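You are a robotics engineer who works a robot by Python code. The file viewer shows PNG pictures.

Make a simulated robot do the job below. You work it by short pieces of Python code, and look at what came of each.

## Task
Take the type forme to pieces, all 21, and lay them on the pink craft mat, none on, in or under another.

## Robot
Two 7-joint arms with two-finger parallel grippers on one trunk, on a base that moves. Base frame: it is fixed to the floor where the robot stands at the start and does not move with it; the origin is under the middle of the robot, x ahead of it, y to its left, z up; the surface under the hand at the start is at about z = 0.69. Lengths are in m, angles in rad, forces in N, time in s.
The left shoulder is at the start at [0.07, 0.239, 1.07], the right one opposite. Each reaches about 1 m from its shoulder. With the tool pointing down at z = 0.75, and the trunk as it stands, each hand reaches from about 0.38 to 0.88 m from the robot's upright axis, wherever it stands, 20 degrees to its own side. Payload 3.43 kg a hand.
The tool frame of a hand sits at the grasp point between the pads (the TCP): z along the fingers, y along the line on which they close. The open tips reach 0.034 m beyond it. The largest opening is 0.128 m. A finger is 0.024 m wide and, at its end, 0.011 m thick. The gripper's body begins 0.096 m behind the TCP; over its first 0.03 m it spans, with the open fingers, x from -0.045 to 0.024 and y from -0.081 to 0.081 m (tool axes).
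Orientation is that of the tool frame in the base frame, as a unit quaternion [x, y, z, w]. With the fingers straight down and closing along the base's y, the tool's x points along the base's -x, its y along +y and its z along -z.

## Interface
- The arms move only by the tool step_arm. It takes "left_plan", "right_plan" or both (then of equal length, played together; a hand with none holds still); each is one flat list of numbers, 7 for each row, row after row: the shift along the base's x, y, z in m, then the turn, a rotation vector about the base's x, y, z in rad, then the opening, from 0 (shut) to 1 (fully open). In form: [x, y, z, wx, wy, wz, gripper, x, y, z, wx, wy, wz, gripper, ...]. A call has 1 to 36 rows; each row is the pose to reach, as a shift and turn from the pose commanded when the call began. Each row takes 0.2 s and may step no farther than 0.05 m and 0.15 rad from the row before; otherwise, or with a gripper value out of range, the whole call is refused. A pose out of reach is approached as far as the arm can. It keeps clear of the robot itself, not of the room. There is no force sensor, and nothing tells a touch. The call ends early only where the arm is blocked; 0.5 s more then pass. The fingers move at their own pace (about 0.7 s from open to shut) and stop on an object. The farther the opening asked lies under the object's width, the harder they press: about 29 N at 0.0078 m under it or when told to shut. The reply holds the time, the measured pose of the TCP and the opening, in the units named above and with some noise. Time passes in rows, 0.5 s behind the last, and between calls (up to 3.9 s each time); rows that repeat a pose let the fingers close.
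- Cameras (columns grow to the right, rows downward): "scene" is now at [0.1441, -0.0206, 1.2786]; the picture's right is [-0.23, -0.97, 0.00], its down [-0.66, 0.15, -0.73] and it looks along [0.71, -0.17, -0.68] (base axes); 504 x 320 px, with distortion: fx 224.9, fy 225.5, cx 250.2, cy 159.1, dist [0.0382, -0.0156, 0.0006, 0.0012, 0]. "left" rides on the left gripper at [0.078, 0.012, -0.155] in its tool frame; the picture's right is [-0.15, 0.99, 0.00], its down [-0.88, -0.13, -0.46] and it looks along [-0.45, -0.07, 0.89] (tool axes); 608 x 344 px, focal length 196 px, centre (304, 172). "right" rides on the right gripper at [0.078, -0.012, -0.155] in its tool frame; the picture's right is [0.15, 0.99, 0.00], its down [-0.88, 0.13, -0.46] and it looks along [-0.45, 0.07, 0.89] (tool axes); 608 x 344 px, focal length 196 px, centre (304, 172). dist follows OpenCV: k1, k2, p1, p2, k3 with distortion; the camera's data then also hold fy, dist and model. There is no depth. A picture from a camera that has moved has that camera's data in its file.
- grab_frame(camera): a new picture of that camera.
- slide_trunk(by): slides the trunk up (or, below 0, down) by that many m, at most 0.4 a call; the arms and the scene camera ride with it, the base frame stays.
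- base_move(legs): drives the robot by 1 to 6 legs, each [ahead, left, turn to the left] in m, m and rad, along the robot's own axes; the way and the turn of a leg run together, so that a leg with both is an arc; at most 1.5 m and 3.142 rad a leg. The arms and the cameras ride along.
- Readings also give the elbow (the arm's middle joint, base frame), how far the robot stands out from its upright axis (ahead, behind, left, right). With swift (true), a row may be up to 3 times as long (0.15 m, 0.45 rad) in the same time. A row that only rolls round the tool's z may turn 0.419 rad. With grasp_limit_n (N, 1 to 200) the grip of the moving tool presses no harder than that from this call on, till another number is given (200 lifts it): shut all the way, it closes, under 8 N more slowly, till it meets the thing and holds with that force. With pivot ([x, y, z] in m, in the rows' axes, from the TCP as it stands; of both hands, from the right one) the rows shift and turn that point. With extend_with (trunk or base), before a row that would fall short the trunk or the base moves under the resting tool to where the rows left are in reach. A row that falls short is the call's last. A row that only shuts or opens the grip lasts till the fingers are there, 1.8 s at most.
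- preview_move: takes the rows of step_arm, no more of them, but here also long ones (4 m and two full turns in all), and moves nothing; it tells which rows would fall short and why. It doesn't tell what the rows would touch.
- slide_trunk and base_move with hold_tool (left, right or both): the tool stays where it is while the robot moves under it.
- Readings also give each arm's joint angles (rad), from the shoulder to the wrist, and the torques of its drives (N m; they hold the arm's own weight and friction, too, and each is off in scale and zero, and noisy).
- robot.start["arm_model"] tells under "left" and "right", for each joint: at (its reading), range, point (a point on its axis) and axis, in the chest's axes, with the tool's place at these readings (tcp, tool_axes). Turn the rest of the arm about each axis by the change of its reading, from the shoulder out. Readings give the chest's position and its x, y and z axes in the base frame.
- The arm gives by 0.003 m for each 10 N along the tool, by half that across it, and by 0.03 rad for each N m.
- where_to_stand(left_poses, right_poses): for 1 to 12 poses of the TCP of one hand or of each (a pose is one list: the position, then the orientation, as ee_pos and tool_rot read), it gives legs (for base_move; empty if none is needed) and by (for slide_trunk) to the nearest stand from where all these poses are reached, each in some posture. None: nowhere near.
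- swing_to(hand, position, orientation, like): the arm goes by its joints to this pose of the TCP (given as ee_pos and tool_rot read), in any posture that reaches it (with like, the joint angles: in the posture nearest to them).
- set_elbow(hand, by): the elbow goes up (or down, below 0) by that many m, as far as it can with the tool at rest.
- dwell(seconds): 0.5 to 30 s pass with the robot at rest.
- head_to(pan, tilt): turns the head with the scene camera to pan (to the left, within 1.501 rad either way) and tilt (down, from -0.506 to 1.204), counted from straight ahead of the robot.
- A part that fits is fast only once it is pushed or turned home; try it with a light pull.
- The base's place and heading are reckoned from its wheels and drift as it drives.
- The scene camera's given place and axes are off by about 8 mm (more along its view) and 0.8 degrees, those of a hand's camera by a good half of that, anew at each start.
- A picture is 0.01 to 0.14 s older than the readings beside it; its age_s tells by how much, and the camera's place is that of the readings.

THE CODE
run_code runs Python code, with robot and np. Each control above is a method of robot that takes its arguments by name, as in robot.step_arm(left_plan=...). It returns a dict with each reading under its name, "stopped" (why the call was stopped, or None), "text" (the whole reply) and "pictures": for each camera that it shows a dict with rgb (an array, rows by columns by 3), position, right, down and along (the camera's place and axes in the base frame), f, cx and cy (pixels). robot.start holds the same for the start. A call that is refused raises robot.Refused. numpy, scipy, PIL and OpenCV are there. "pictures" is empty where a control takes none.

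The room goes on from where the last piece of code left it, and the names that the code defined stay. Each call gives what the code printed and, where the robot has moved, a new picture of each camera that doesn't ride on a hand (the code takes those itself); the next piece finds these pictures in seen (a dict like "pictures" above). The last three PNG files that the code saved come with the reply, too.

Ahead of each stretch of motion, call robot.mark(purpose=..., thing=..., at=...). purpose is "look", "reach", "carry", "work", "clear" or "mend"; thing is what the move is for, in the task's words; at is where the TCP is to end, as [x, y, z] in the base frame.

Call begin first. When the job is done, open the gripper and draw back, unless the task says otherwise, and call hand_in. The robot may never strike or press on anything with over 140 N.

Request:
begin()

```text
The code runs in /workdir/runs/start0.
t: 0.0
left_ee_pos: [0.5796, 0.2115, 0.9598]
left_tool_rot: [0.0, 1.0, 0.0, -0.001]
left_width: 0.1281
left_joint angles: [1.726, 0.721, -1.438, 1.84, -1.396, 1.763, -1.997]
left_joint torques: [28.3, -0.53, 9.11, -4.55, 0.09, 0.24, -0.07]
left_elbow: [0.4071, 0.496, 1.1259]
right_ee_pos: [0.5648, -0.2108, 0.9811]
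right_tool_rot: [0.001, 1.0, 0.0, -0.001]
right_width: 0.128
right_joint angles: [1.538, 0.672, -1.096, 1.869, -1.459, 2.011, -1.927]
right_joint torques: [27.12, 2.16, 9.41, 0.45, -0.14, 0.36, 0.35]
right_elbow: [0.4245, -0.4865, 1.0709]
trunk travel left (down, up): [-0.55, 0.39]
robot x, y, heading: [0.0012, -0.0014, -0.005]
stands out: [0.63, 0.299, 0.572, 0.565]
chest position: [0.0048, -0.0003, 1.0685]
chest axes: [[1.0, 0.0, -0.0044], [0.0, 1.0, 0.0], [0.0044, 0.0, 1.0]]
head pan, tilt: [-0.229, 0.744]
at 0 s; pictures: scene
```

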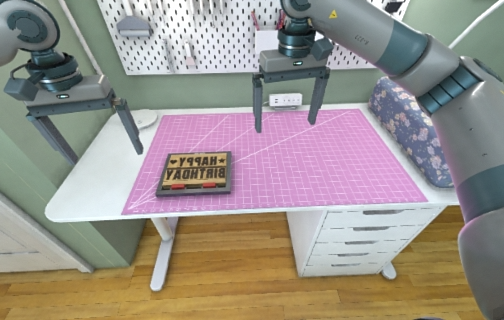

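```python
from PIL import Image
import cv2, json
print(robot.start.keys())
for k,v in robot.start.items():
    if k not in ('pictures','text'): print(k, v)
def save(p,name,scale=1,crop=None):
    im=p['rgb']
    if crop is not None:
        im=im[crop[1]:crop[3],crop[0]:crop[2]]
    im=cv2.resize(im,None,fx=scale,fy=scale,interpolation=cv2.INTER_CUBIC)
    Image.fromarray(im).save(name)
fr={}
for c in ['scene','left','right']:
    r=robot.grab_frame(camera=c)
    print(r.keys())
    p=r['pictures'][c]; fr[c]=p
    print({k:v for k,v in p.items() if k!='rgb'})
save(fr['scene'],'s.png',8,(140,135,250,215))
save(fr['left'],'l.png',2)
save(fr['right'],'r.png',2)
```

```text
dict_keys(['stopped', 'text', 't', 'left_ee_pos', 'left_tool_rot', 'left_width', 'left_joint angles', 'left_joint torques', 'left_elbow', 'right_ee_pos', 'right_tool_rot', 'right_width', 'right_joint angles', 'right_joint torques', 'right_elbow', 'trunk travel left (down, up)', 'robot x, y, heading', 'stands out', 'chest position', 'chest axes', 'head pan, tilt', 'pictures', 'arm_model'])
stopped None
t 0.0
left_ee_pos [0.5796, 0.2115, 0.9598]
left_tool_rot [0.0, 1.0, 0.0, -0.001]
left_width 0.1281
left_joint angles [1.726, 0.721, -1.438, 1.84, -1.396, 1.763, -1.997]
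left_joint torques [28.3, -0.53, 9.11, -4.55, 0.09, 0.24, -0.07]
left_elbow [0.4071, 0.496, 1.1259]
right_ee_pos [0.5648, -0.2108, 0.9811]
right_tool_rot [0.001, 1.0, 0.0, -0.001]
right_width 0.128
right_joint angles [1.538, 0.672, -1.096, 1.869, -1.459, 2.011, -1.927]
right_joint torques [27.12, 2.16, 9.41, 0.45, -0.14, 0.36, 0.35]
right_elbow [0.4245, -0.4865, 1.0709]
trunk travel left (down, up) [-0.55, 0.39]
robot x, y, heading [0.0012, -0.0014, -0.005]
stands out [0.63, 0.299, 0.572, 0.565]
chest position [0.0048, -0.0003, 1.0685]
chest axes [[1.0, 0.0, -0.0044], [0.0, 1.0, 0.0], [0.0044, 0.0, 1.0]]
head pan, tilt [-0.229, 0.744]
arm_model {'left': {'at': [1.72665, 0.72065, -1.43833, 1.8401, -1.39557, 1.76313, -1.99631], 'range': [[-1.15192, 2.96706], [-0.40143, 2.56563], [-2.56563, 2.56563], [0.03491, 2.51327], [-2.86234, 2.86234], [-2.00713, 2.00713], [-3.00197, 3.00197]], 'point': [[0.0653, 0.1633, 0.0007], [0.0653, 0.2394, 0.0007], [0.1607, 0.3242, 0.0161], [0.4035, 0.4978, 0.0597], [0.4758, 0.4159, 0.0864], [0.5685, 0.2113, 0.1309], [0.5689, 0.2113, 0.0759]], 'axis': [[0.0, -1.0, 0.0], [-0.1595, 0.0, 0.9872], [-0.7417, -0.6599, -0.1199], [0.2442, -0.0992, -0.9646], [-0.4049, 0.8935, -0.1944], [0.9103, 0.414, 0.007], [-0.0078, 0.0001, 1.0]], 'slides': [False, False, False, False, False, False, False], 'tcp': [0.5703, 0.2113, -0.1051], 'tool_axes': [[-1.0, -0.0012, -0.0078], [-0.0012, 1.0, -0.0001], [0.0078, -0.0001, -1.0]]}, 'right': {'at': [1.53711, 0.6716, -1.09537, 1.86907, -1.45927, 2.01097, -1.92615], 'range': [[-1.15192, 2.96706], [-0.40143, 2.56563], [-2.56563, 2.56563], [0.03491, 2.51327], [-2.86234, 2.86234], [-2.00713, 2.00713], [-3.00197, 3.00197]], 'point': [[0.0653, -0.1633, 0.0006], [0.0653, -0.2395, 0.0006], [0.1659, -0.3194, -0.0023], [0.419, -0.4833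, 0.0052], [0.4824, -0.4047, 0.0549], [0.5537, -0.2106, 0.153], [0.5541, -0.2106, 0.098]], 'axis': [[0.0, -1.0, 0.0], [-0.0293, 0.0, -0.9996], [0.7825, -0.6222, -0.0229], [-0.2586, -0.3583, 0.8971], [0.3114, 0.8482, 0.4285], [-0.9375, 0.3479, -0.0072], [0.0077, 0.0, -1.0]], 'slides': [False, False, False, False, False, False, False], 'tcp': [0.5555, -0.2106, -0.083], 'tool_axes': [[-1.0, -0.0001, -0.0077], [-0.0001, 1.0, 0.0], [0.0077, 0.0, -1.0]]}}
dict_keys(['stopped', 'text', 'taken', 'pictures'])
{'position': array([ 0.1441, -0.0206,  1.2786]), 'right': array([-0.227 , -0.9739,  0.001 ]), 'down': array([-0.663 ,  0.1538, -0.7327]), 'along': array([ 0.7134, -0.167 , -0.6805]), 'f': 224.9, 'cx': 250.2, 'cy': 159.1, 'fy': 225.5, 'dist': array([ 0.0382, -0.0156,  0.0006,  0.0012,  0.    ]), 'model': 'radial', 'age_s': 0.118}
dict_keys(['stopped', 'text', 'taken', 'pictures'])
{'position': array([0.5025, 0.2216, 1.1145]), 'right': array([ 1.434e-01,  9.897e-01, -3.000e-04]), 'down': array([ 0.8811, -0.1274,  0.4553]), 'along': array([ 0.4505, -0.0655, -0.8904]), 'f': 196.3, 'cx': 304.0, 'cy': 172.0, 'age_s': 0.112}
dict_keys(['stopped', 'text', 'taken', 'pictures'])
{'position': array([ 0.4874, -0.2226,  1.1358]), 'right': array([-1.450e-01,  9.894e-01,  3.000e-04]), 'down': array([0.8814, 0.1291, 0.4545]), 'along': array([ 0.4497,  0.0662, -0.8907]), 'f': 196.3, 'cx': 304.0, 'cy': 172.0, 'age_s': 0.125}
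at 0 s; pictures: s.png, l.png, r.png
```

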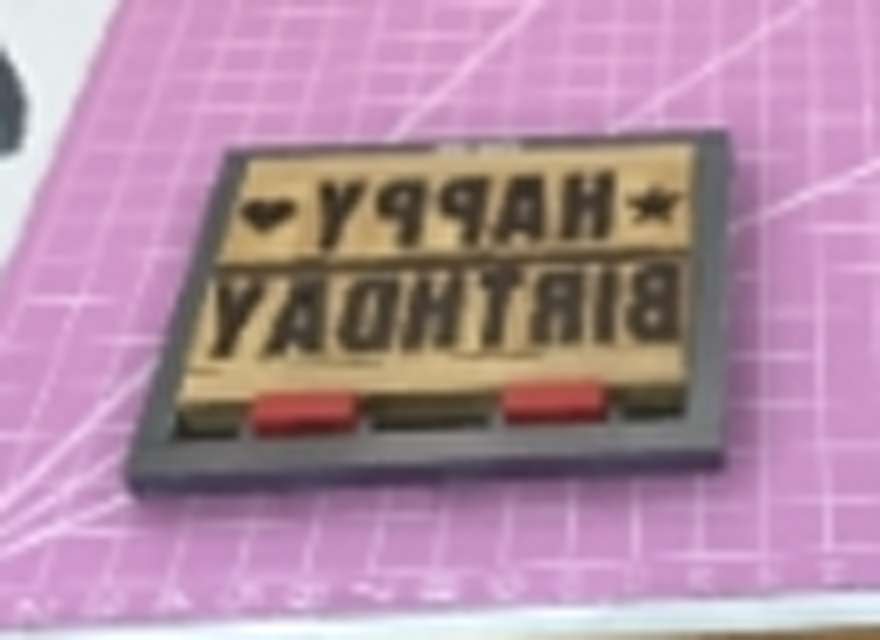

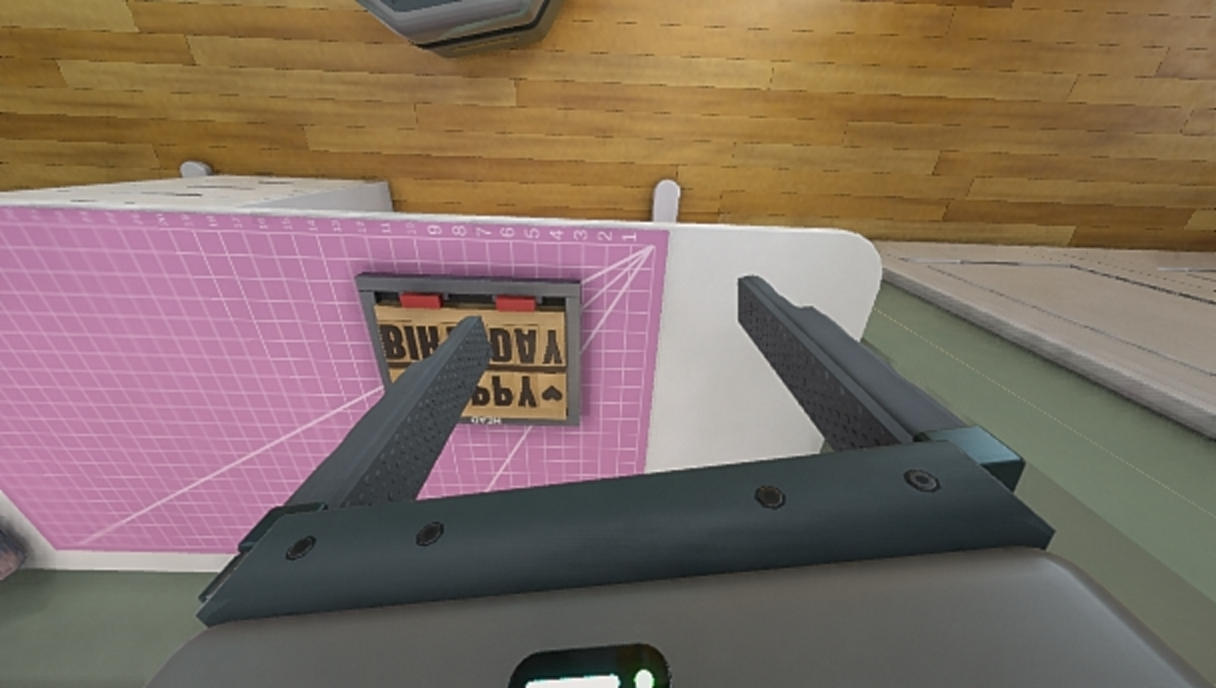

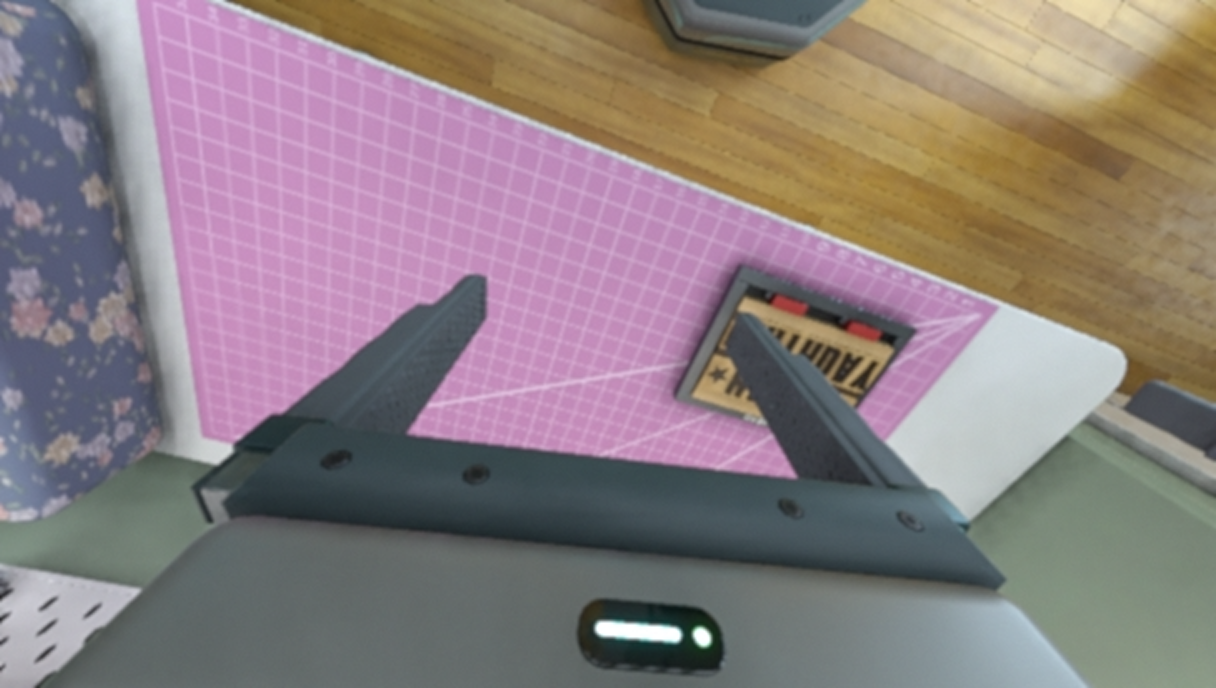

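```python
def grab(c,n=6):
    ims=[];ps=[]
    for i in range(n):
        p=robot.grab_frame(camera=c)['pictures'][c]; ims.append(p['rgb'].astype(np.float32)); ps.append(p)
    q=dict(ps[-1]); q['rgb']=np.clip(np.mean(ims,0)+.5,0,255).astype(np.uint8)
    for k in ('position','right','down','along'):
        q[k]=np.mean([p[k] for p in ps],0)
    return q
def proj(p,X):
    X=np.asarray(X,float); d=X-np.asarray(p['position'])
    x=d@np.asarray(p['right']); y=d@np.asarray(p['down']); z=d@np.asarray(p['along'])
    x=x/z;y=y/z
    if 'dist' in p:
        k1,k2,p1,p2,k3=p['dist']; r2=x*x+y*y; k=1+k1*r2+k2*r2*r2+k3*r2**3
        x,y=x*k+2*p1*x*y+p2*(r2+2*x*x), y*k+p1*(r2+2*y*y)+2*p2*x*y
    return np.stack([p['cx']+p['f']*x,p['cy']+p.get('fy',p['f'])*y],-1)
def ray(p,uv):
    uv=np.asarray(uv,float)
    if 'dist' in p:
        K=np.array([[p['f'],0,p['cx']],[0,p.get('fy',p['f']),p['cy']],[0,0,1]])
        xy=cv2.undistortPoints(uv.reshape(-1,1,2),K,np.asarray(p['dist'])).reshape(uv.shape)
    else: xy=(uv-[p['cx'],p['cy']])/p['f']
    return xy[...,0:1]*np.asarray(p['right'])+xy[...,1:2]*np.asarray(p['down'])+np.asarray(p['along'])
def back(p,uv,z):
    d=ray(p,uv); o=np.asarray(p['position'])
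    return o+d*((z-o[2])/d[...,2:3])
def ortho(p,z,x0,x1,y0,y1,res=0.0004,name=None,grid=0.02):
    # up = +x, left=+y
    xs=np.arange(x1,x0,-res); ys=np.arange(y1,y0,-res)
    X,Y=np.meshgrid(xs,ys,indexing='ij')
    uv=proj(p,np.stack([X,Y,np.full_like(X,z)],-1)).astype(np.float32)
    im=cv2.remap(p['rgb'],uv[...,0],uv[...,1],cv2.INTER_CUBIC)
    if grid:
        for x in np.arange(np.ceil(x0/grid)*grid,x1,grid):
            r=int(round((x1-x)/res)); cv2.line(im,(0,r),(12,r),(0,0,255),1); cv2.putText(im,'%.2f'%x,(14,r+4),0,0.4,(0,0,255),1)
        for y in np.arange(np.ceil(y0/grid)*grid,y1,grid):
            c=int(round((y1-y)/res)); cv2.line(im,(c,0),(c,12),(0,0,255),1); cv2.putText(im,'%.2f'%y,(c-14,24),0,0.4,(0,0,255),1)
    if name: Image.fromarray(im).save(name)
    return im
F0={c:grab(c,10) for c in ['scene','left','right']}
save(F0['left'],'l.png',8,(168,128,300,220))
save(F0['scene'],'s.png',3)
a=[ortho(F0[c],0.69,0.35,1.0,-0.65,0.4,res=0.0012,grid=0.1) for c in ['scene','left','right']]
Image.fromarray(np.vstack(a)).save('o.png')
```

```text
at 0 s; pictures: l.png, s.png, o.png
```

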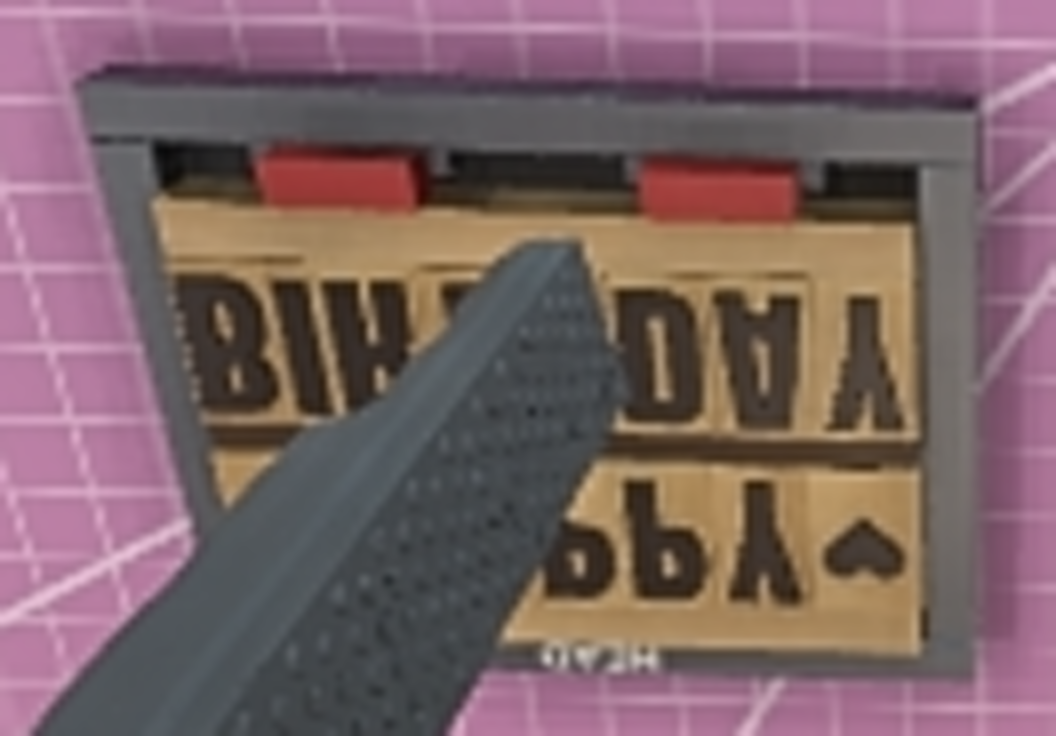

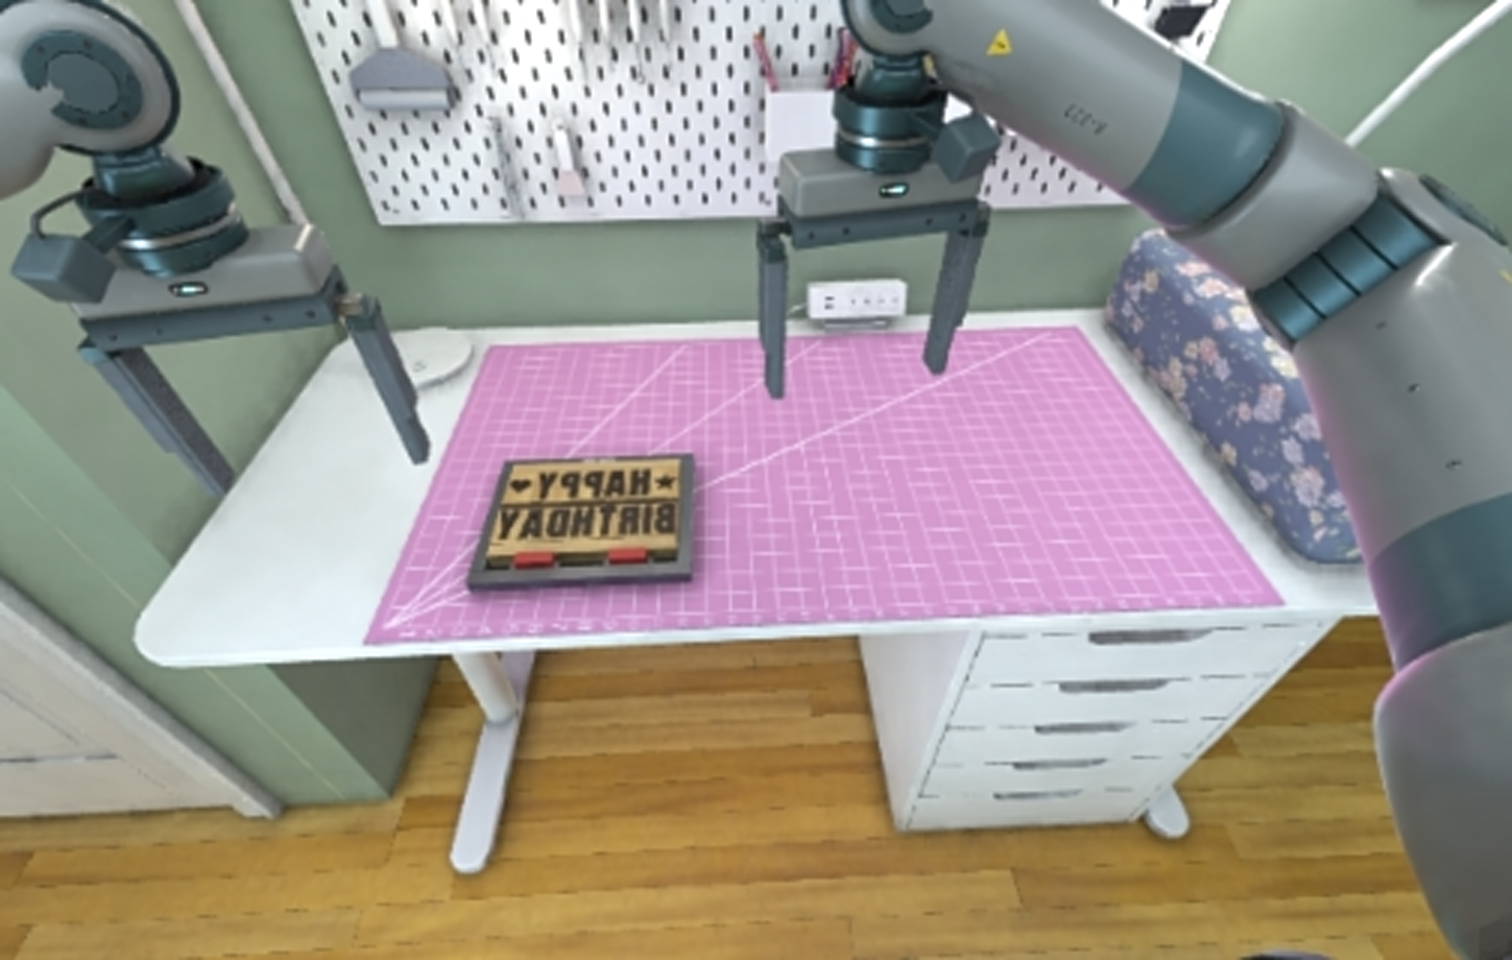

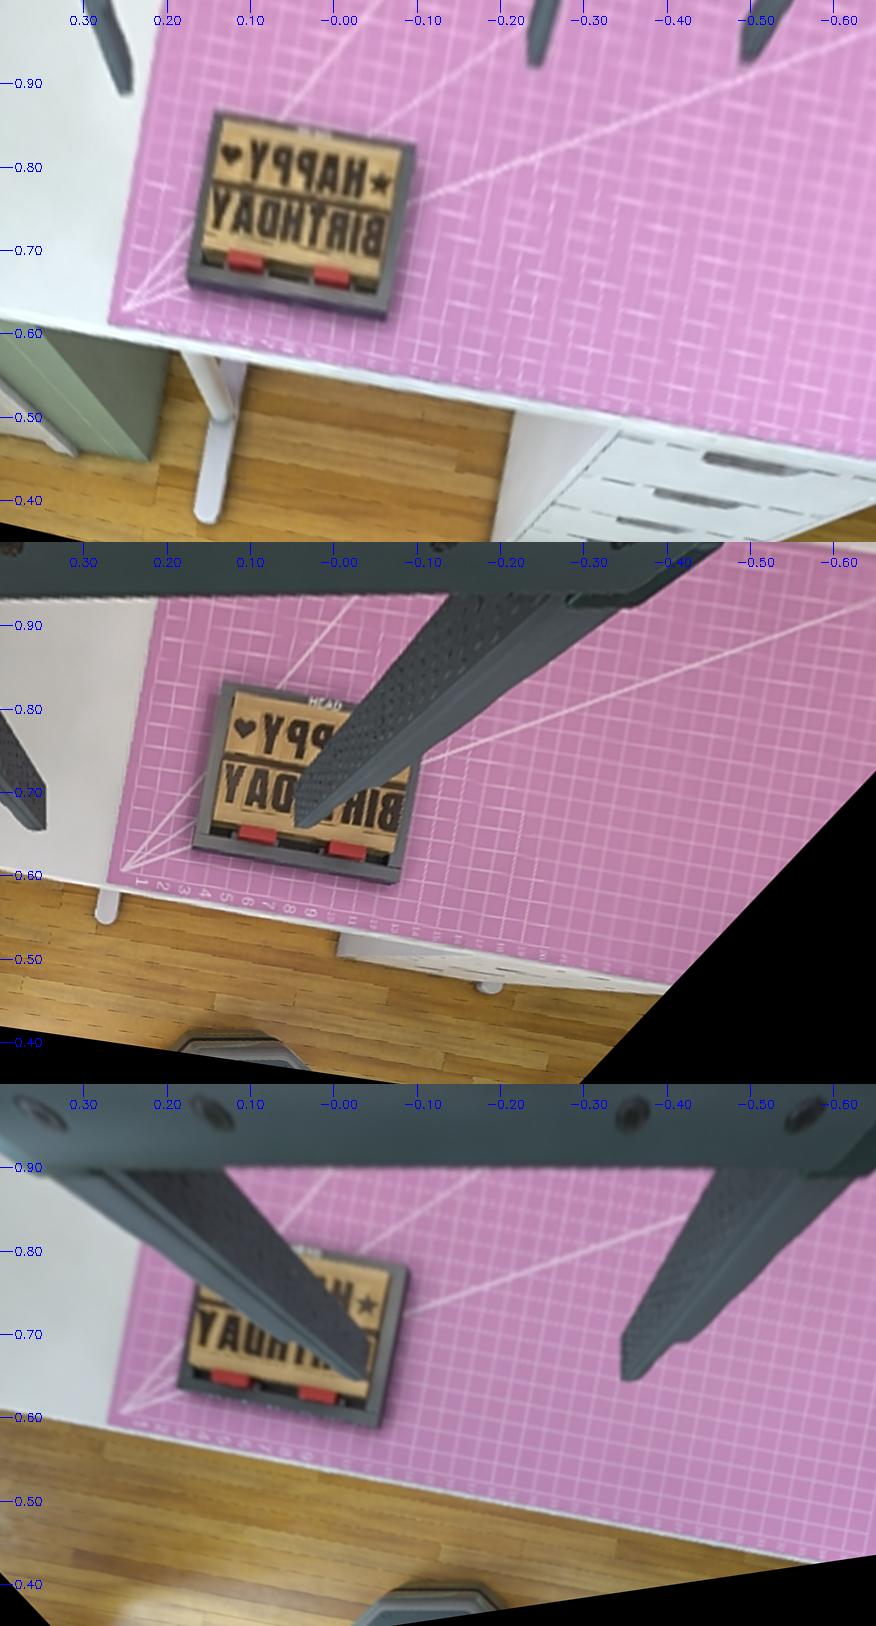

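```python
def tri(obs):
    A=np.zeros((3,3));b=np.zeros(3)
    for p,uv in obs:
        d=ray(p,uv); d=d/np.linalg.norm(d); M=np.eye(3)-np.outer(d,d); A+=M; b+=M@np.asarray(p['position'])
    X=np.linalg.solve(A,b)
    return X,[np.round(proj(p,X)-uv,1) for p,uv in obs]
S,L,Rr=F0['scene'],F0['left'],F0['right']
def z3(u,v): return np.array([(u+.5)/3-.5,(v+.5)/3-.5])
def z2(u,v): return np.array([(u+.5)/2-.5,(v+.5)/2-.5])
print('mat corner',tri([(L,z2(668,230)),(Rr,z2(998,305))]))
print('mat corner',tri([(S,z3(364,643)),(L,z2(668,230)),(Rr,z2(998,305))]))
print('mat far right',tri([(S,z3(1078,326)),(Rr,z2(202,437))]))
for nm,uv in dict(fl=(364,643),fr=(1286,603),bl=(489,346),br=(1078,326),cov1=(1310,560),cov2=(1106,325)).items():
    print(nm,back(S,z3(*uv),0.69).round(3))
for nm,uv in dict(foot=(470,872),cab=(897,828),cab2=(1135,820),wall=(390,797),foot2=(1170,835)).items():
    print(nm,back(S,z3(*uv),0.01).round(3))
print('base front',back(L,z2(450,55),0.2),back(Rr,z2(780,58),0.2), tri([(L,z2(448,56)),(Rr,z2(676,48))]))
save(Rr,'r.png',8,(330,125,465,220))
```

```text
mat corner (array([0.59171249, 0.27228107, 0.68819122]), [array([-0. , -0.2]), array([-0.1,  0.2])])
mat corner (array([0.59272958, 0.26481615, 0.70208275]), [array([-0.9,  3.1]), array([-2.7,  2.1]), array([1.9, 2.3])])
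mat far right (array([ 0.83580028, -0.62854427,  0.80052316]), [array([-1.5,  0.9]), array([-4. ,  0.6])])
fl [0.613 0.27  0.69 ]
fr [ 0.447 -0.669  0.69 ]
bl [1.161 0.177 0.69 ]
br [ 1.002 -0.781  0.69 ]
cov1 [ 0.491 -0.741  0.69 ]
cov2 [ 0.994 -0.827  0.69 ]
foot [0.636 0.351 0.01 ]
cab [ 0.537 -0.376  0.01 ]
cab2 [ 0.458 -0.791  0.01 ]
wall [0.797 0.501 0.01 ]
foot2 [ 0.424 -0.834  0.01 ]
base front [ 0.3107188  -0.05522105  0.2       ] [0.29075028 0.08686543 0.2       ] (array([ 0.28033883, -0.10194631,  0.06210446]), [array([-0.2, -0.7]), array([-0.2,  0.7])])
at 0 s; pictures: r.png
```

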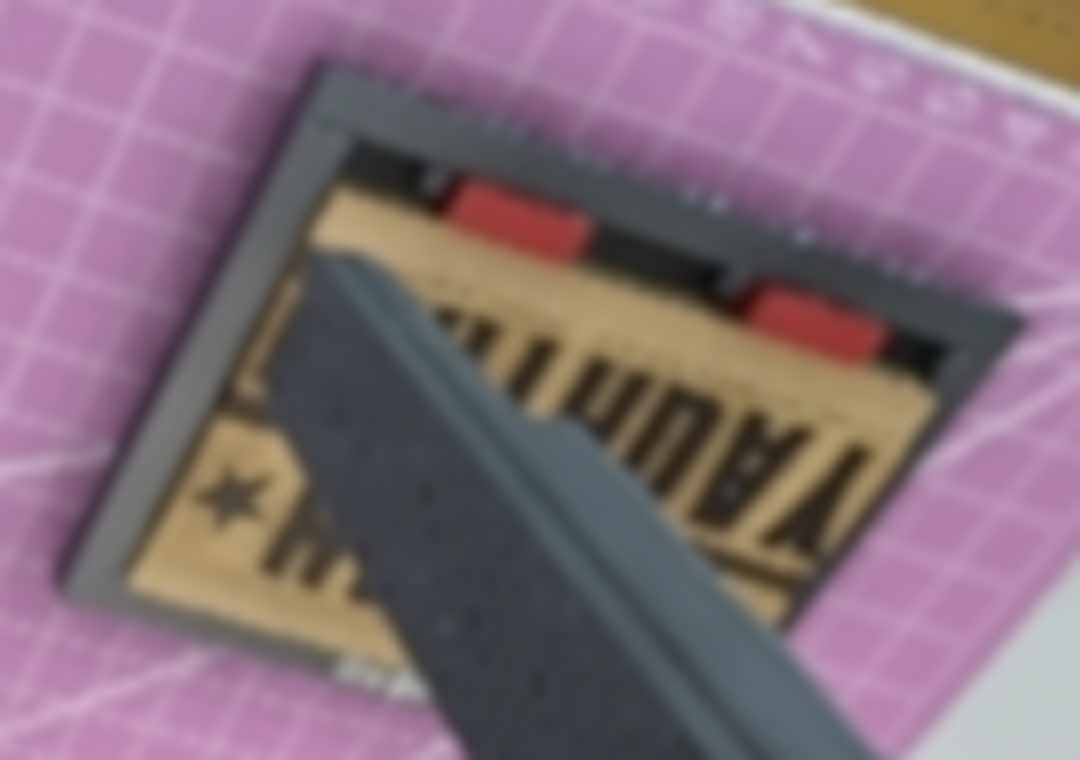

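```python
from scipy.spatial.transform import Rotation as Rot
robot.mark(purpose='reach',thing='type forme',at=[0.74,-0.15,0.96])
r=robot.base_move(legs=[[0.144,-0.096,-0.395]])
print(r['text']); last=r
F1={c:grab(c,8) for c in ['scene','left','right']}
save(F1['left'],'l.png',2); save(F1['scene'],'s.png',3)
```

```text
t: 2.0
left_ee_pos: [0.7384, -0.1459, 0.9581]
left_tool_rot: [0.191, 0.982, 0.0, -0.002]
left_width: 0.1281
left_joint angles: [1.726, 0.721, -1.438, 1.838, -1.395, 1.765, -1.998]
left_joint torques: [28.69, 0.5, 8.87, -4.07, 0.22, 0.37, 0.03]
left_elbow: [0.6872, 0.1852, 1.1261]
right_ee_pos: [0.5665, -0.5313, 0.9807]
right_tool_rot: [0.192, 0.981, 0.0, -0.002]
right_width: 0.128
right_joint angles: [1.538, 0.67, -1.096, 1.866, -1.459, 2.012, -1.927]
right_joint torques: [27.79, 1.85, 9.81, 1.5, -0.04, 0.39, 0.45]
right_elbow: [0.3356, -0.7291, 1.0731]
trunk travel left (down, up): [-0.55, 0.39]
robot x, y, heading: [0.1212, -0.1206, -0.388]
stands out: [0.632, 0.299, 0.572, 0.566]
chest position: [0.1266, -0.1242, 1.0696]
chest axes: [[0.9261, -0.3771, -0.0049], [0.3771, 0.9262, 0.0005], [0.0044, -0.0023, 1.0]]
head pan, tilt: [-0.229, 0.744]
at 2 s; pictures: scene, l.png, s.png
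```

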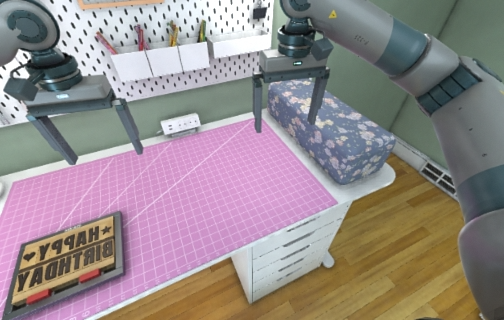

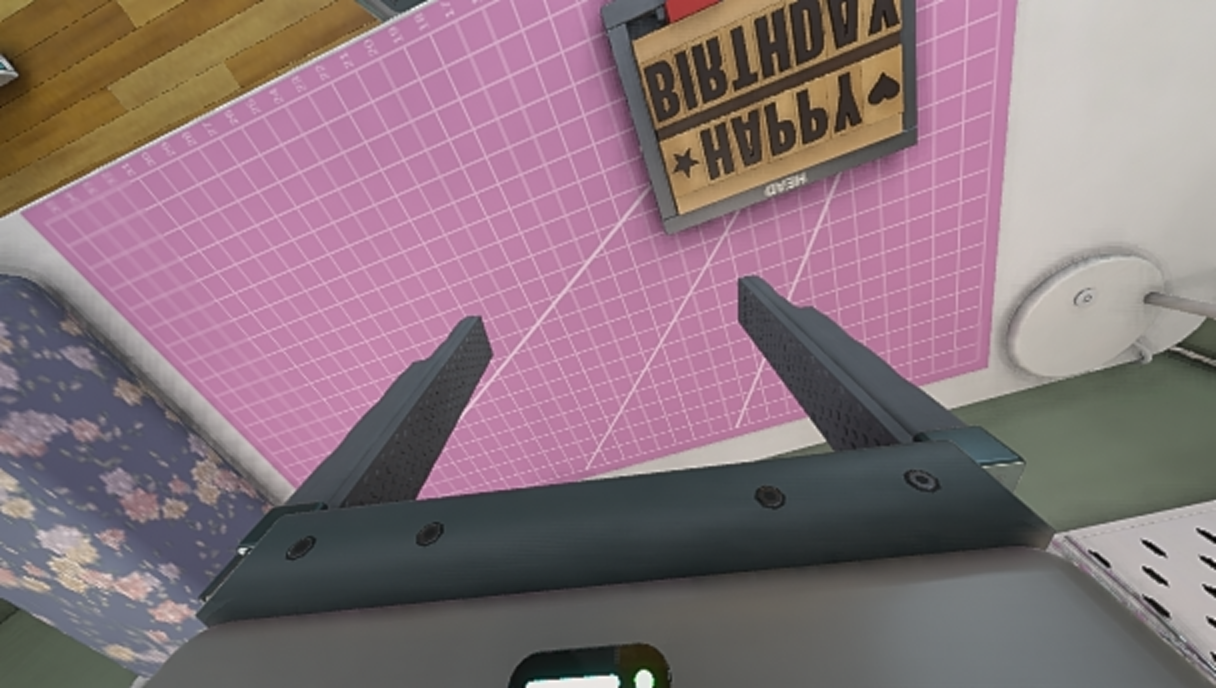

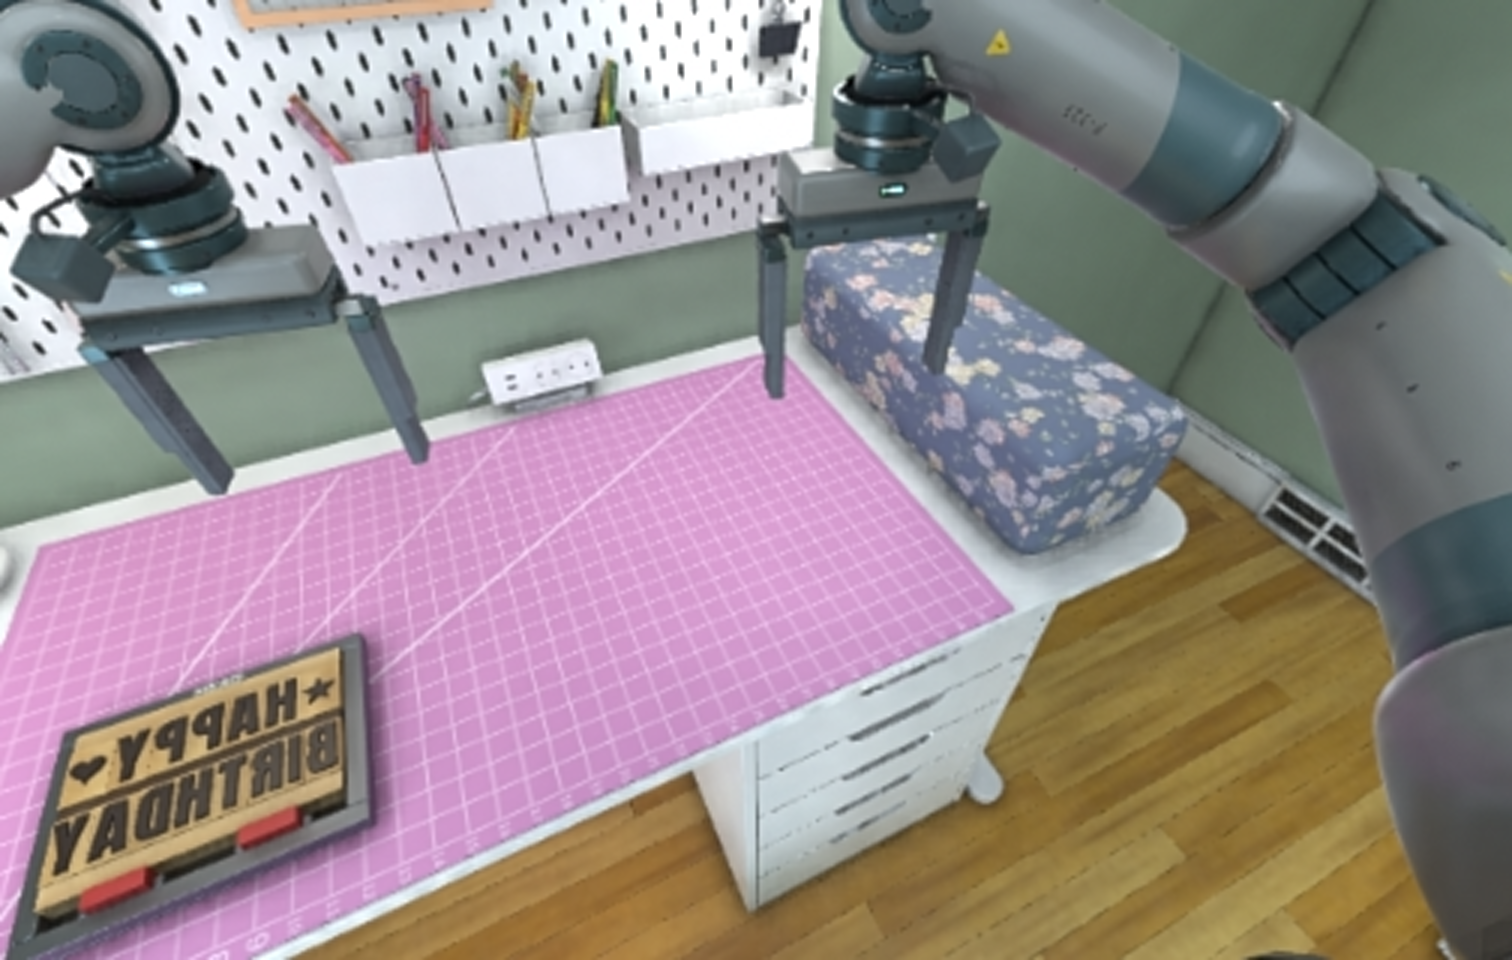

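```python
from scipy.optimize import least_squares
from scipy.ndimage import map_coordinates, gaussian_filter
import pickle
def Rz(a): return Rot.from_rotvec([0,0,a]).as_matrix()
G=0.025
def camT(p):
    R=np.stack([p['right'],p['down'],p['along']],1); U,_,Vt=np.linalg.svd(R); T=np.eye(4); T[:3,:3]=U@Vt; T[:3,3]=p['position']; return T
def withT(p,T):
    q=dict(p); q['right'],q['down'],q['along'],q['position']=T[:3,0],T[:3,1],T[:3,2],T[:3,3]; return q
def mkT(x):
    T=np.eye(4); T[:3,:3]=Rot.from_rotvec(x[3:6]).as_matrix(); T[:3,3]=x[:3]; return T
def unT(T): return np.r_[T[:3,3],Rot.from_matrix(T[:3,:3]).as_rotvec()]
inv=np.linalg.inv
print(back(F0['left'],z2(653,247),0.689), back(F0['right'],z2(980,315),0.689))
TM=mkT([0.607,0.255,0.689,0,0,-0.167])
def inmat(p): return withT(p,inv(TM)@camT(p))
def showgrid(q,name=None,res=0.001,ext=(-0.04,0.6,-0.95,0.05)):
    im=ortho(q,0,*ext,res=res,grid=0).copy()
    for i in range(0,24):
        for j in range(0,37):
            cv2.circle(im,(int(round((ext[3]+j*G)/res)),int(round((ext[1]-i*G)/res))),1,(0,0,255),-1)
    if name: Image.fromarray(im).save(name)
    return im
showgrid(inmat(F0['left']),'a.png');showgrid(inmat(F1['left']),'b.png');showgrid(inmat(F1['scene']),'c.png');
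```

```text
[0.607629   0.25480813 0.689     ] [0.60640805 0.25713734 0.689     ]
at 2 s; pictures: a.png, b.png, c.png
```

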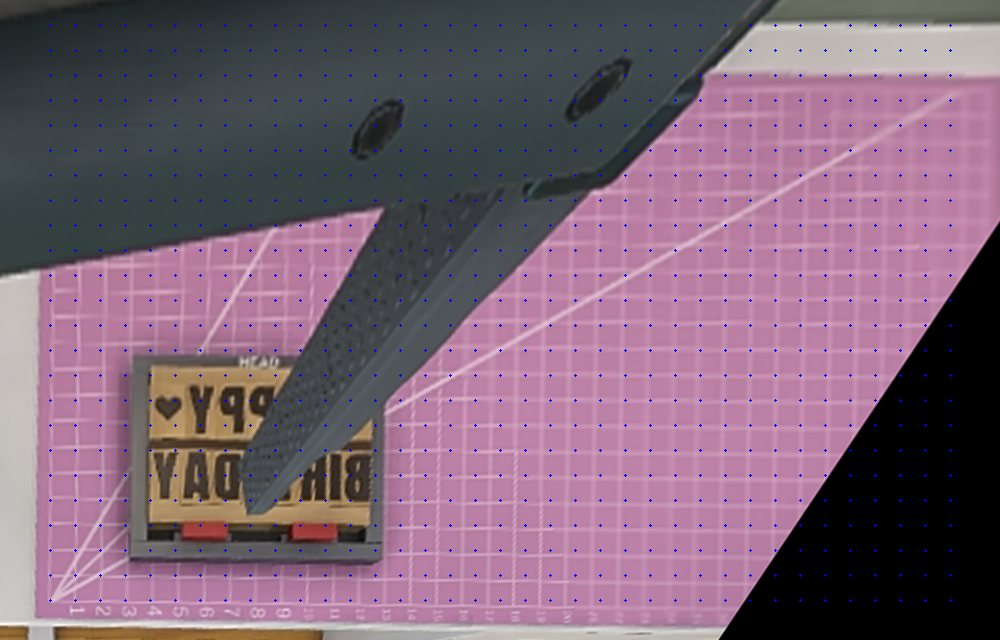

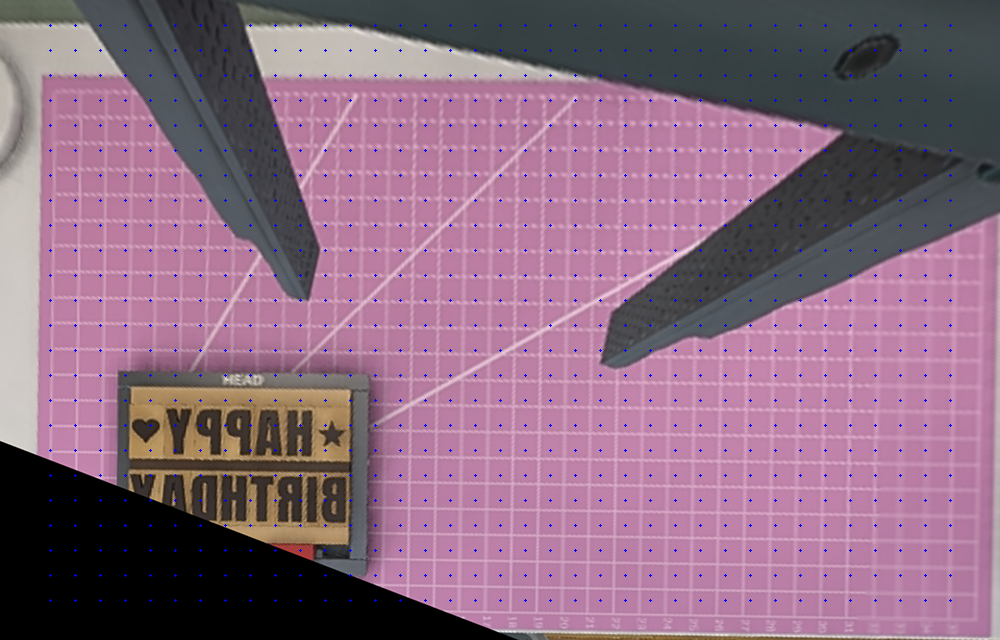

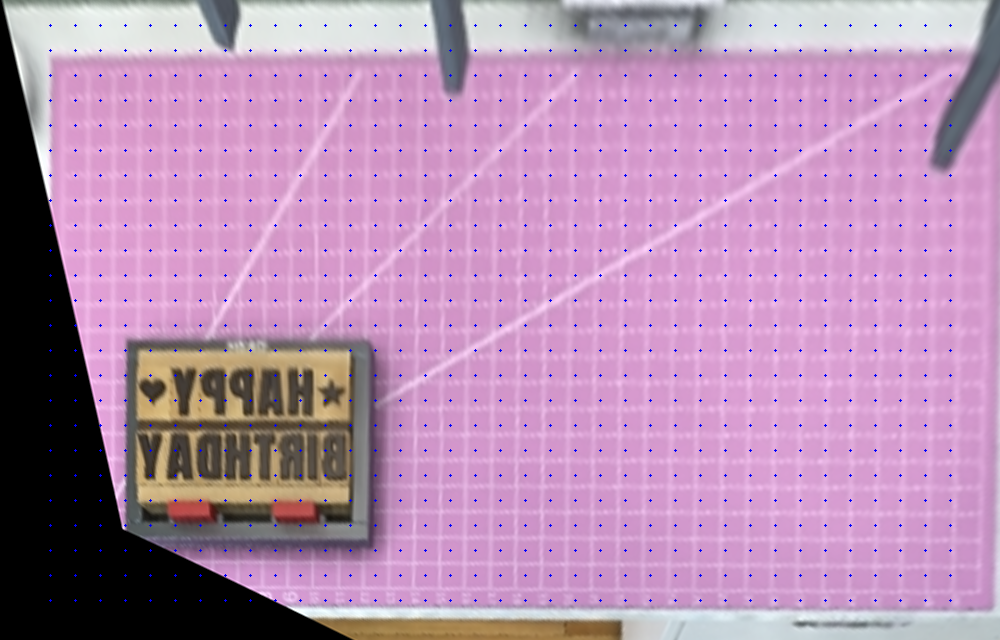

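```python
G=0.0254
def linepts(step=0.00635):
    P=[];D=[]
    for i in range(0,21):
        for j in range(36):
            for f in (0.3,0.5,0.7):
                P.append([i*G,-(j+f)*G,0]);D.append([0,1,0])
    for j in range(0,37):
        for i in range(20):
            for f in (0.3,0.5,0.7):
                P.append([(i+f)*G,-j*G,0]);D.append([1,0,0])
    P=np.array(P,float);D=np.array(D,float)
    keep=np.ones(len(P),bool)
    for a in (30,45,60):
        a=np.radians(a); n=np.array([np.cos(a),np.sin(a),0]); keep&=abs(P@n)>0.006
    return P[keep],D[keep]
GP,GD=linepts()
def pinkmask(rgb):
    f=rgb.astype(np.float32)
    m=(f[...,0]-f[...,1]>14)&(f[...,2]-f[...,1]>8)&(f[...,0]>90)
    return cv2.erode(m.astype(np.uint8),np.ones((3,3),np.uint8))
def fitgrid(q,wins=(0.010,0.007,0.004,0.003,0.002),verbose=True,maxd=0.75):
    g=q['rgb'][...,1].astype(np.float32); g=gaussian_filter(g,0.6); m=pinkmask(q['rgb']); H,W=g.shape
    T=camT(q)
    N=np.cross(GD,[0,0,1])
    for w in wins:
        c=withT(q,T)
        dz=(GP-T[:3,3])@T[:3,2]
        uv=proj(c,GP); ok=(dz>0.05)&(np.linalg.norm(GP-T[:3,3],axis=1)<maxd+0.3*('dist' in q))&(uv[:,0]>5)&(uv[:,0]<W-6)&(uv[:,1]>5)&(uv[:,1]<H-6)
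        P,Dd,Nn=GP[ok],GD[ok],N[ok]
        s=np.linspace(-w-0.003,w+0.003,41)
        prof=0;val=np.ones(len(P),bool)
        for t in (-0.002,0,0.002):
            U=proj(c,P[:,None]+Dd[:,None]*t+Nn[:,None]*s[None,:,None])
            prof=prof+map_coordinates(g,[U[...,1],U[...,0]],order=3,mode='nearest')/3
            val&=map_coordinates(m,[U[...,1],U[...,0]],order=0).min(1)>0
        k=prof.argmax(1); val&=(k>1)&(k<39); k=np.clip(k,1,39); ii=np.arange(len(P))
        a,b,cc=prof[ii,k-1],prof[ii,k],prof[ii,k+1]
        off=s[k]+(s[1]-s[0])*0.5*(a-cc)/np.minimum(a-2*b+cc,-1e-6)
        con=b-np.maximum(prof[:,:4].mean(1),prof[:,-4:].mean(1)); val&=con>4
        P,Dd,Nn,off=P[val],Dd[val],Nn[val],off[val]
        obs=proj(c,P+Nn*off[:,None])
        def res(x):
            c2=withT(q,T@mkT(x)); u0=proj(c2,P); d=proj(c2,P+Dd*0.002)-u0; d/=np.linalg.norm(d,axis=1)[:,None]
            e=obs-u0; return e[:,0]*d[:,1]-e[:,1]*d[:,0]
        o=least_squares(res,np.zeros(6),loss='cauchy',f_scale=0.25 if w<0.005 else 1.0,x_scale=[.001]*3+[.003]*3)
        T=T@mkT(o.x)
    if verbose: print('grid n',len(P),'med|e| %.3f'%np.median(abs(o.fun)),'shift',(T[:3,3]-camT(q)[:3,3]).round(4),'rot deg',np.degrees(Rot.from_matrix(T[:3,:3]@camT(q)[:3,:3].T).as_rotvec()).round(2))
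    out=withT(q,T); out['nfit']=len(P); out['err']=np.median(abs(o.fun)); return out
TM0=mkT([0.607,0.255,0.693,0,0,-0.172]); TM1=mkT([0.605,0.254,0.693,0,0,-0.188])
Q0={};Q1={}
Q0['left']=fitgrid(withT(F0['left'],inv(TM0)@camT(F0['left'])))
Q0['right']=fitgrid(withT(F0['right'],inv(TM0)@camT(F0['right'])))
Q1['left']=fitgrid(withT(F1['left'],inv(TM1)@camT(F1['left'])))
for k,(F,Q) in {'0l':(F0['left'],Q0['left']),'0r':(F0['right'],Q0['right']),'1l':(F1['left'],Q1['left'])}.items():
    print(k,unT(camT(F)@inv(camT(Q))).round(4))
showgrid(Q0['left'],'a.png');showgrid(Q1['left'],'b.png');showgrid(Q0['right'],'c.png');
```

```text
grid n 1195 med|e| 0.141 shift [ 0.0041 -0.002  -0.0012] rot deg [0.14 0.25 0.43]
grid n 1772 med|e| 0.077 shift [-0.0135 -0.0052  0.0066] rot deg [0.01 0.37 0.98]
grid n 2911 med|e| 0.085 shift [ 0.0008 -0.0021 -0.0013] rot deg [ 0.2   0.18 -0.36]
0l [ 0.6052  0.2556  0.6945 -0.0027 -0.0041 -0.1794]
0r [ 0.6322  0.2549  0.6867 -0.0007 -0.0064 -0.189 ]
1l [ 0.6033  0.2542  0.6927 -0.0038 -0.0028 -0.1817]
at 2 s; pictures: a.png, b.png, c.png
```

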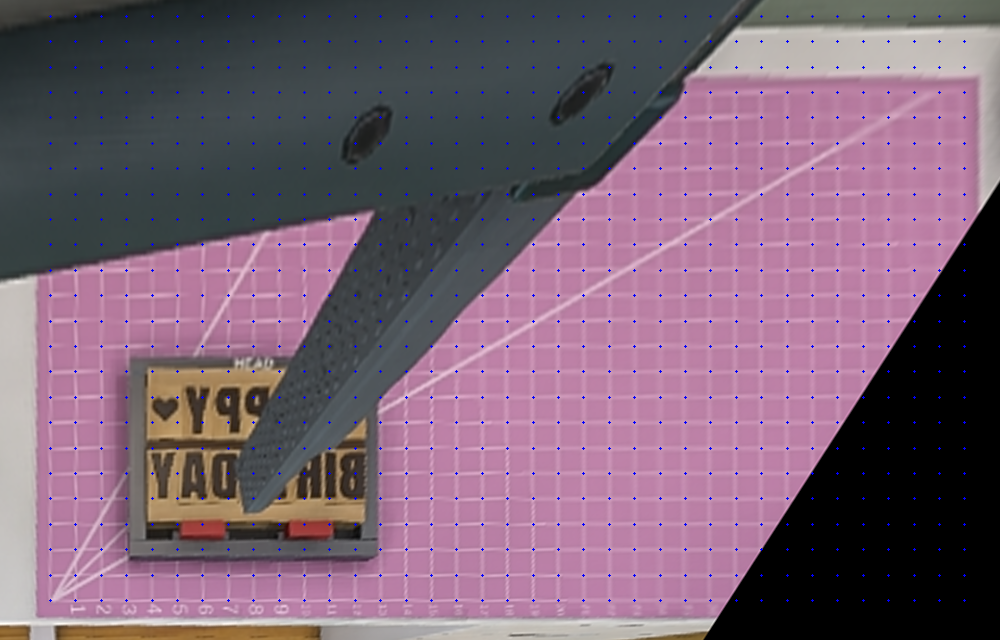

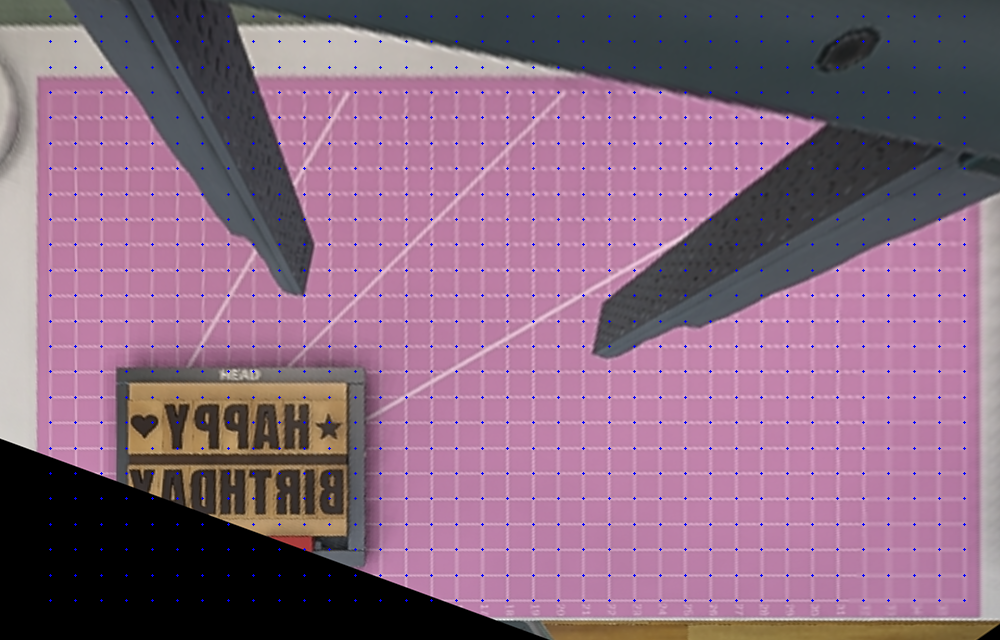

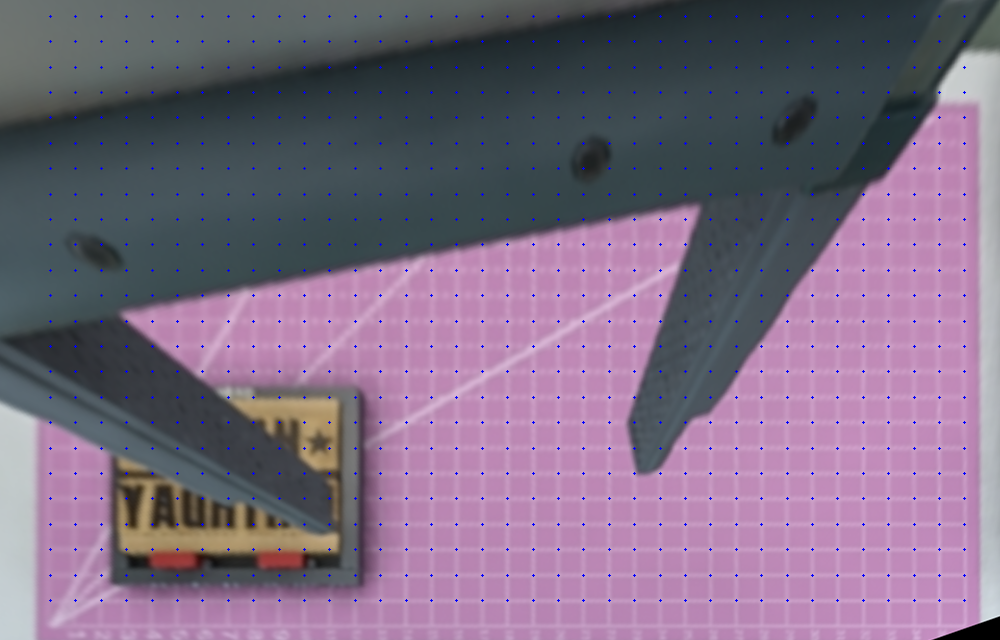

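```python
T=camT(Q0['right']); T[0,3]+=G; Q0['right']=fitgrid(withT(F0['right'],T),wins=(0.004,0.003))
TM=mkT([0.6033,0.2542,0.6927,0,0,-0.1817])
Q1['scene']=fitgrid(withT(F1['scene'],inv(mkT([0.625,0.253,0.689,0,0,-0.175]))@camT(F1['scene'])),wins=(0.01,0.01,0.007,0.005,0.004,0.003))
print(unT(camT(F1['scene'])@inv(camT(Q1['scene']))).round(4))
showgrid(Q1['scene'],'a.png')
ims=[]
for z in (0.03,):
    for q in (Q0['left'],Q1['left'],Q0['right'],Q1['scene']):
        ims.append(ortho(q,z,0.02,0.26,-0.34,-0.06,res=0.0004))
Image.fromarray(np.vstack([np.hstack(ims[:2]),np.hstack(ims[2:])])).save('b.png')
```

```text
grid n 2082 med|e| 0.077 shift [-0.0001  0.0003 -0.0004] rot deg [-0.04 -0.03 -0.01]
grid n 2745 med|e| 0.090 shift [ 0.0133 -0.002   0.0028] rot deg [0.87 0.92 0.37]
[ 0.623   0.2444  0.6831 -0.0166 -0.0147 -0.1814]
at 2 s; pictures: a.png, b.png
```

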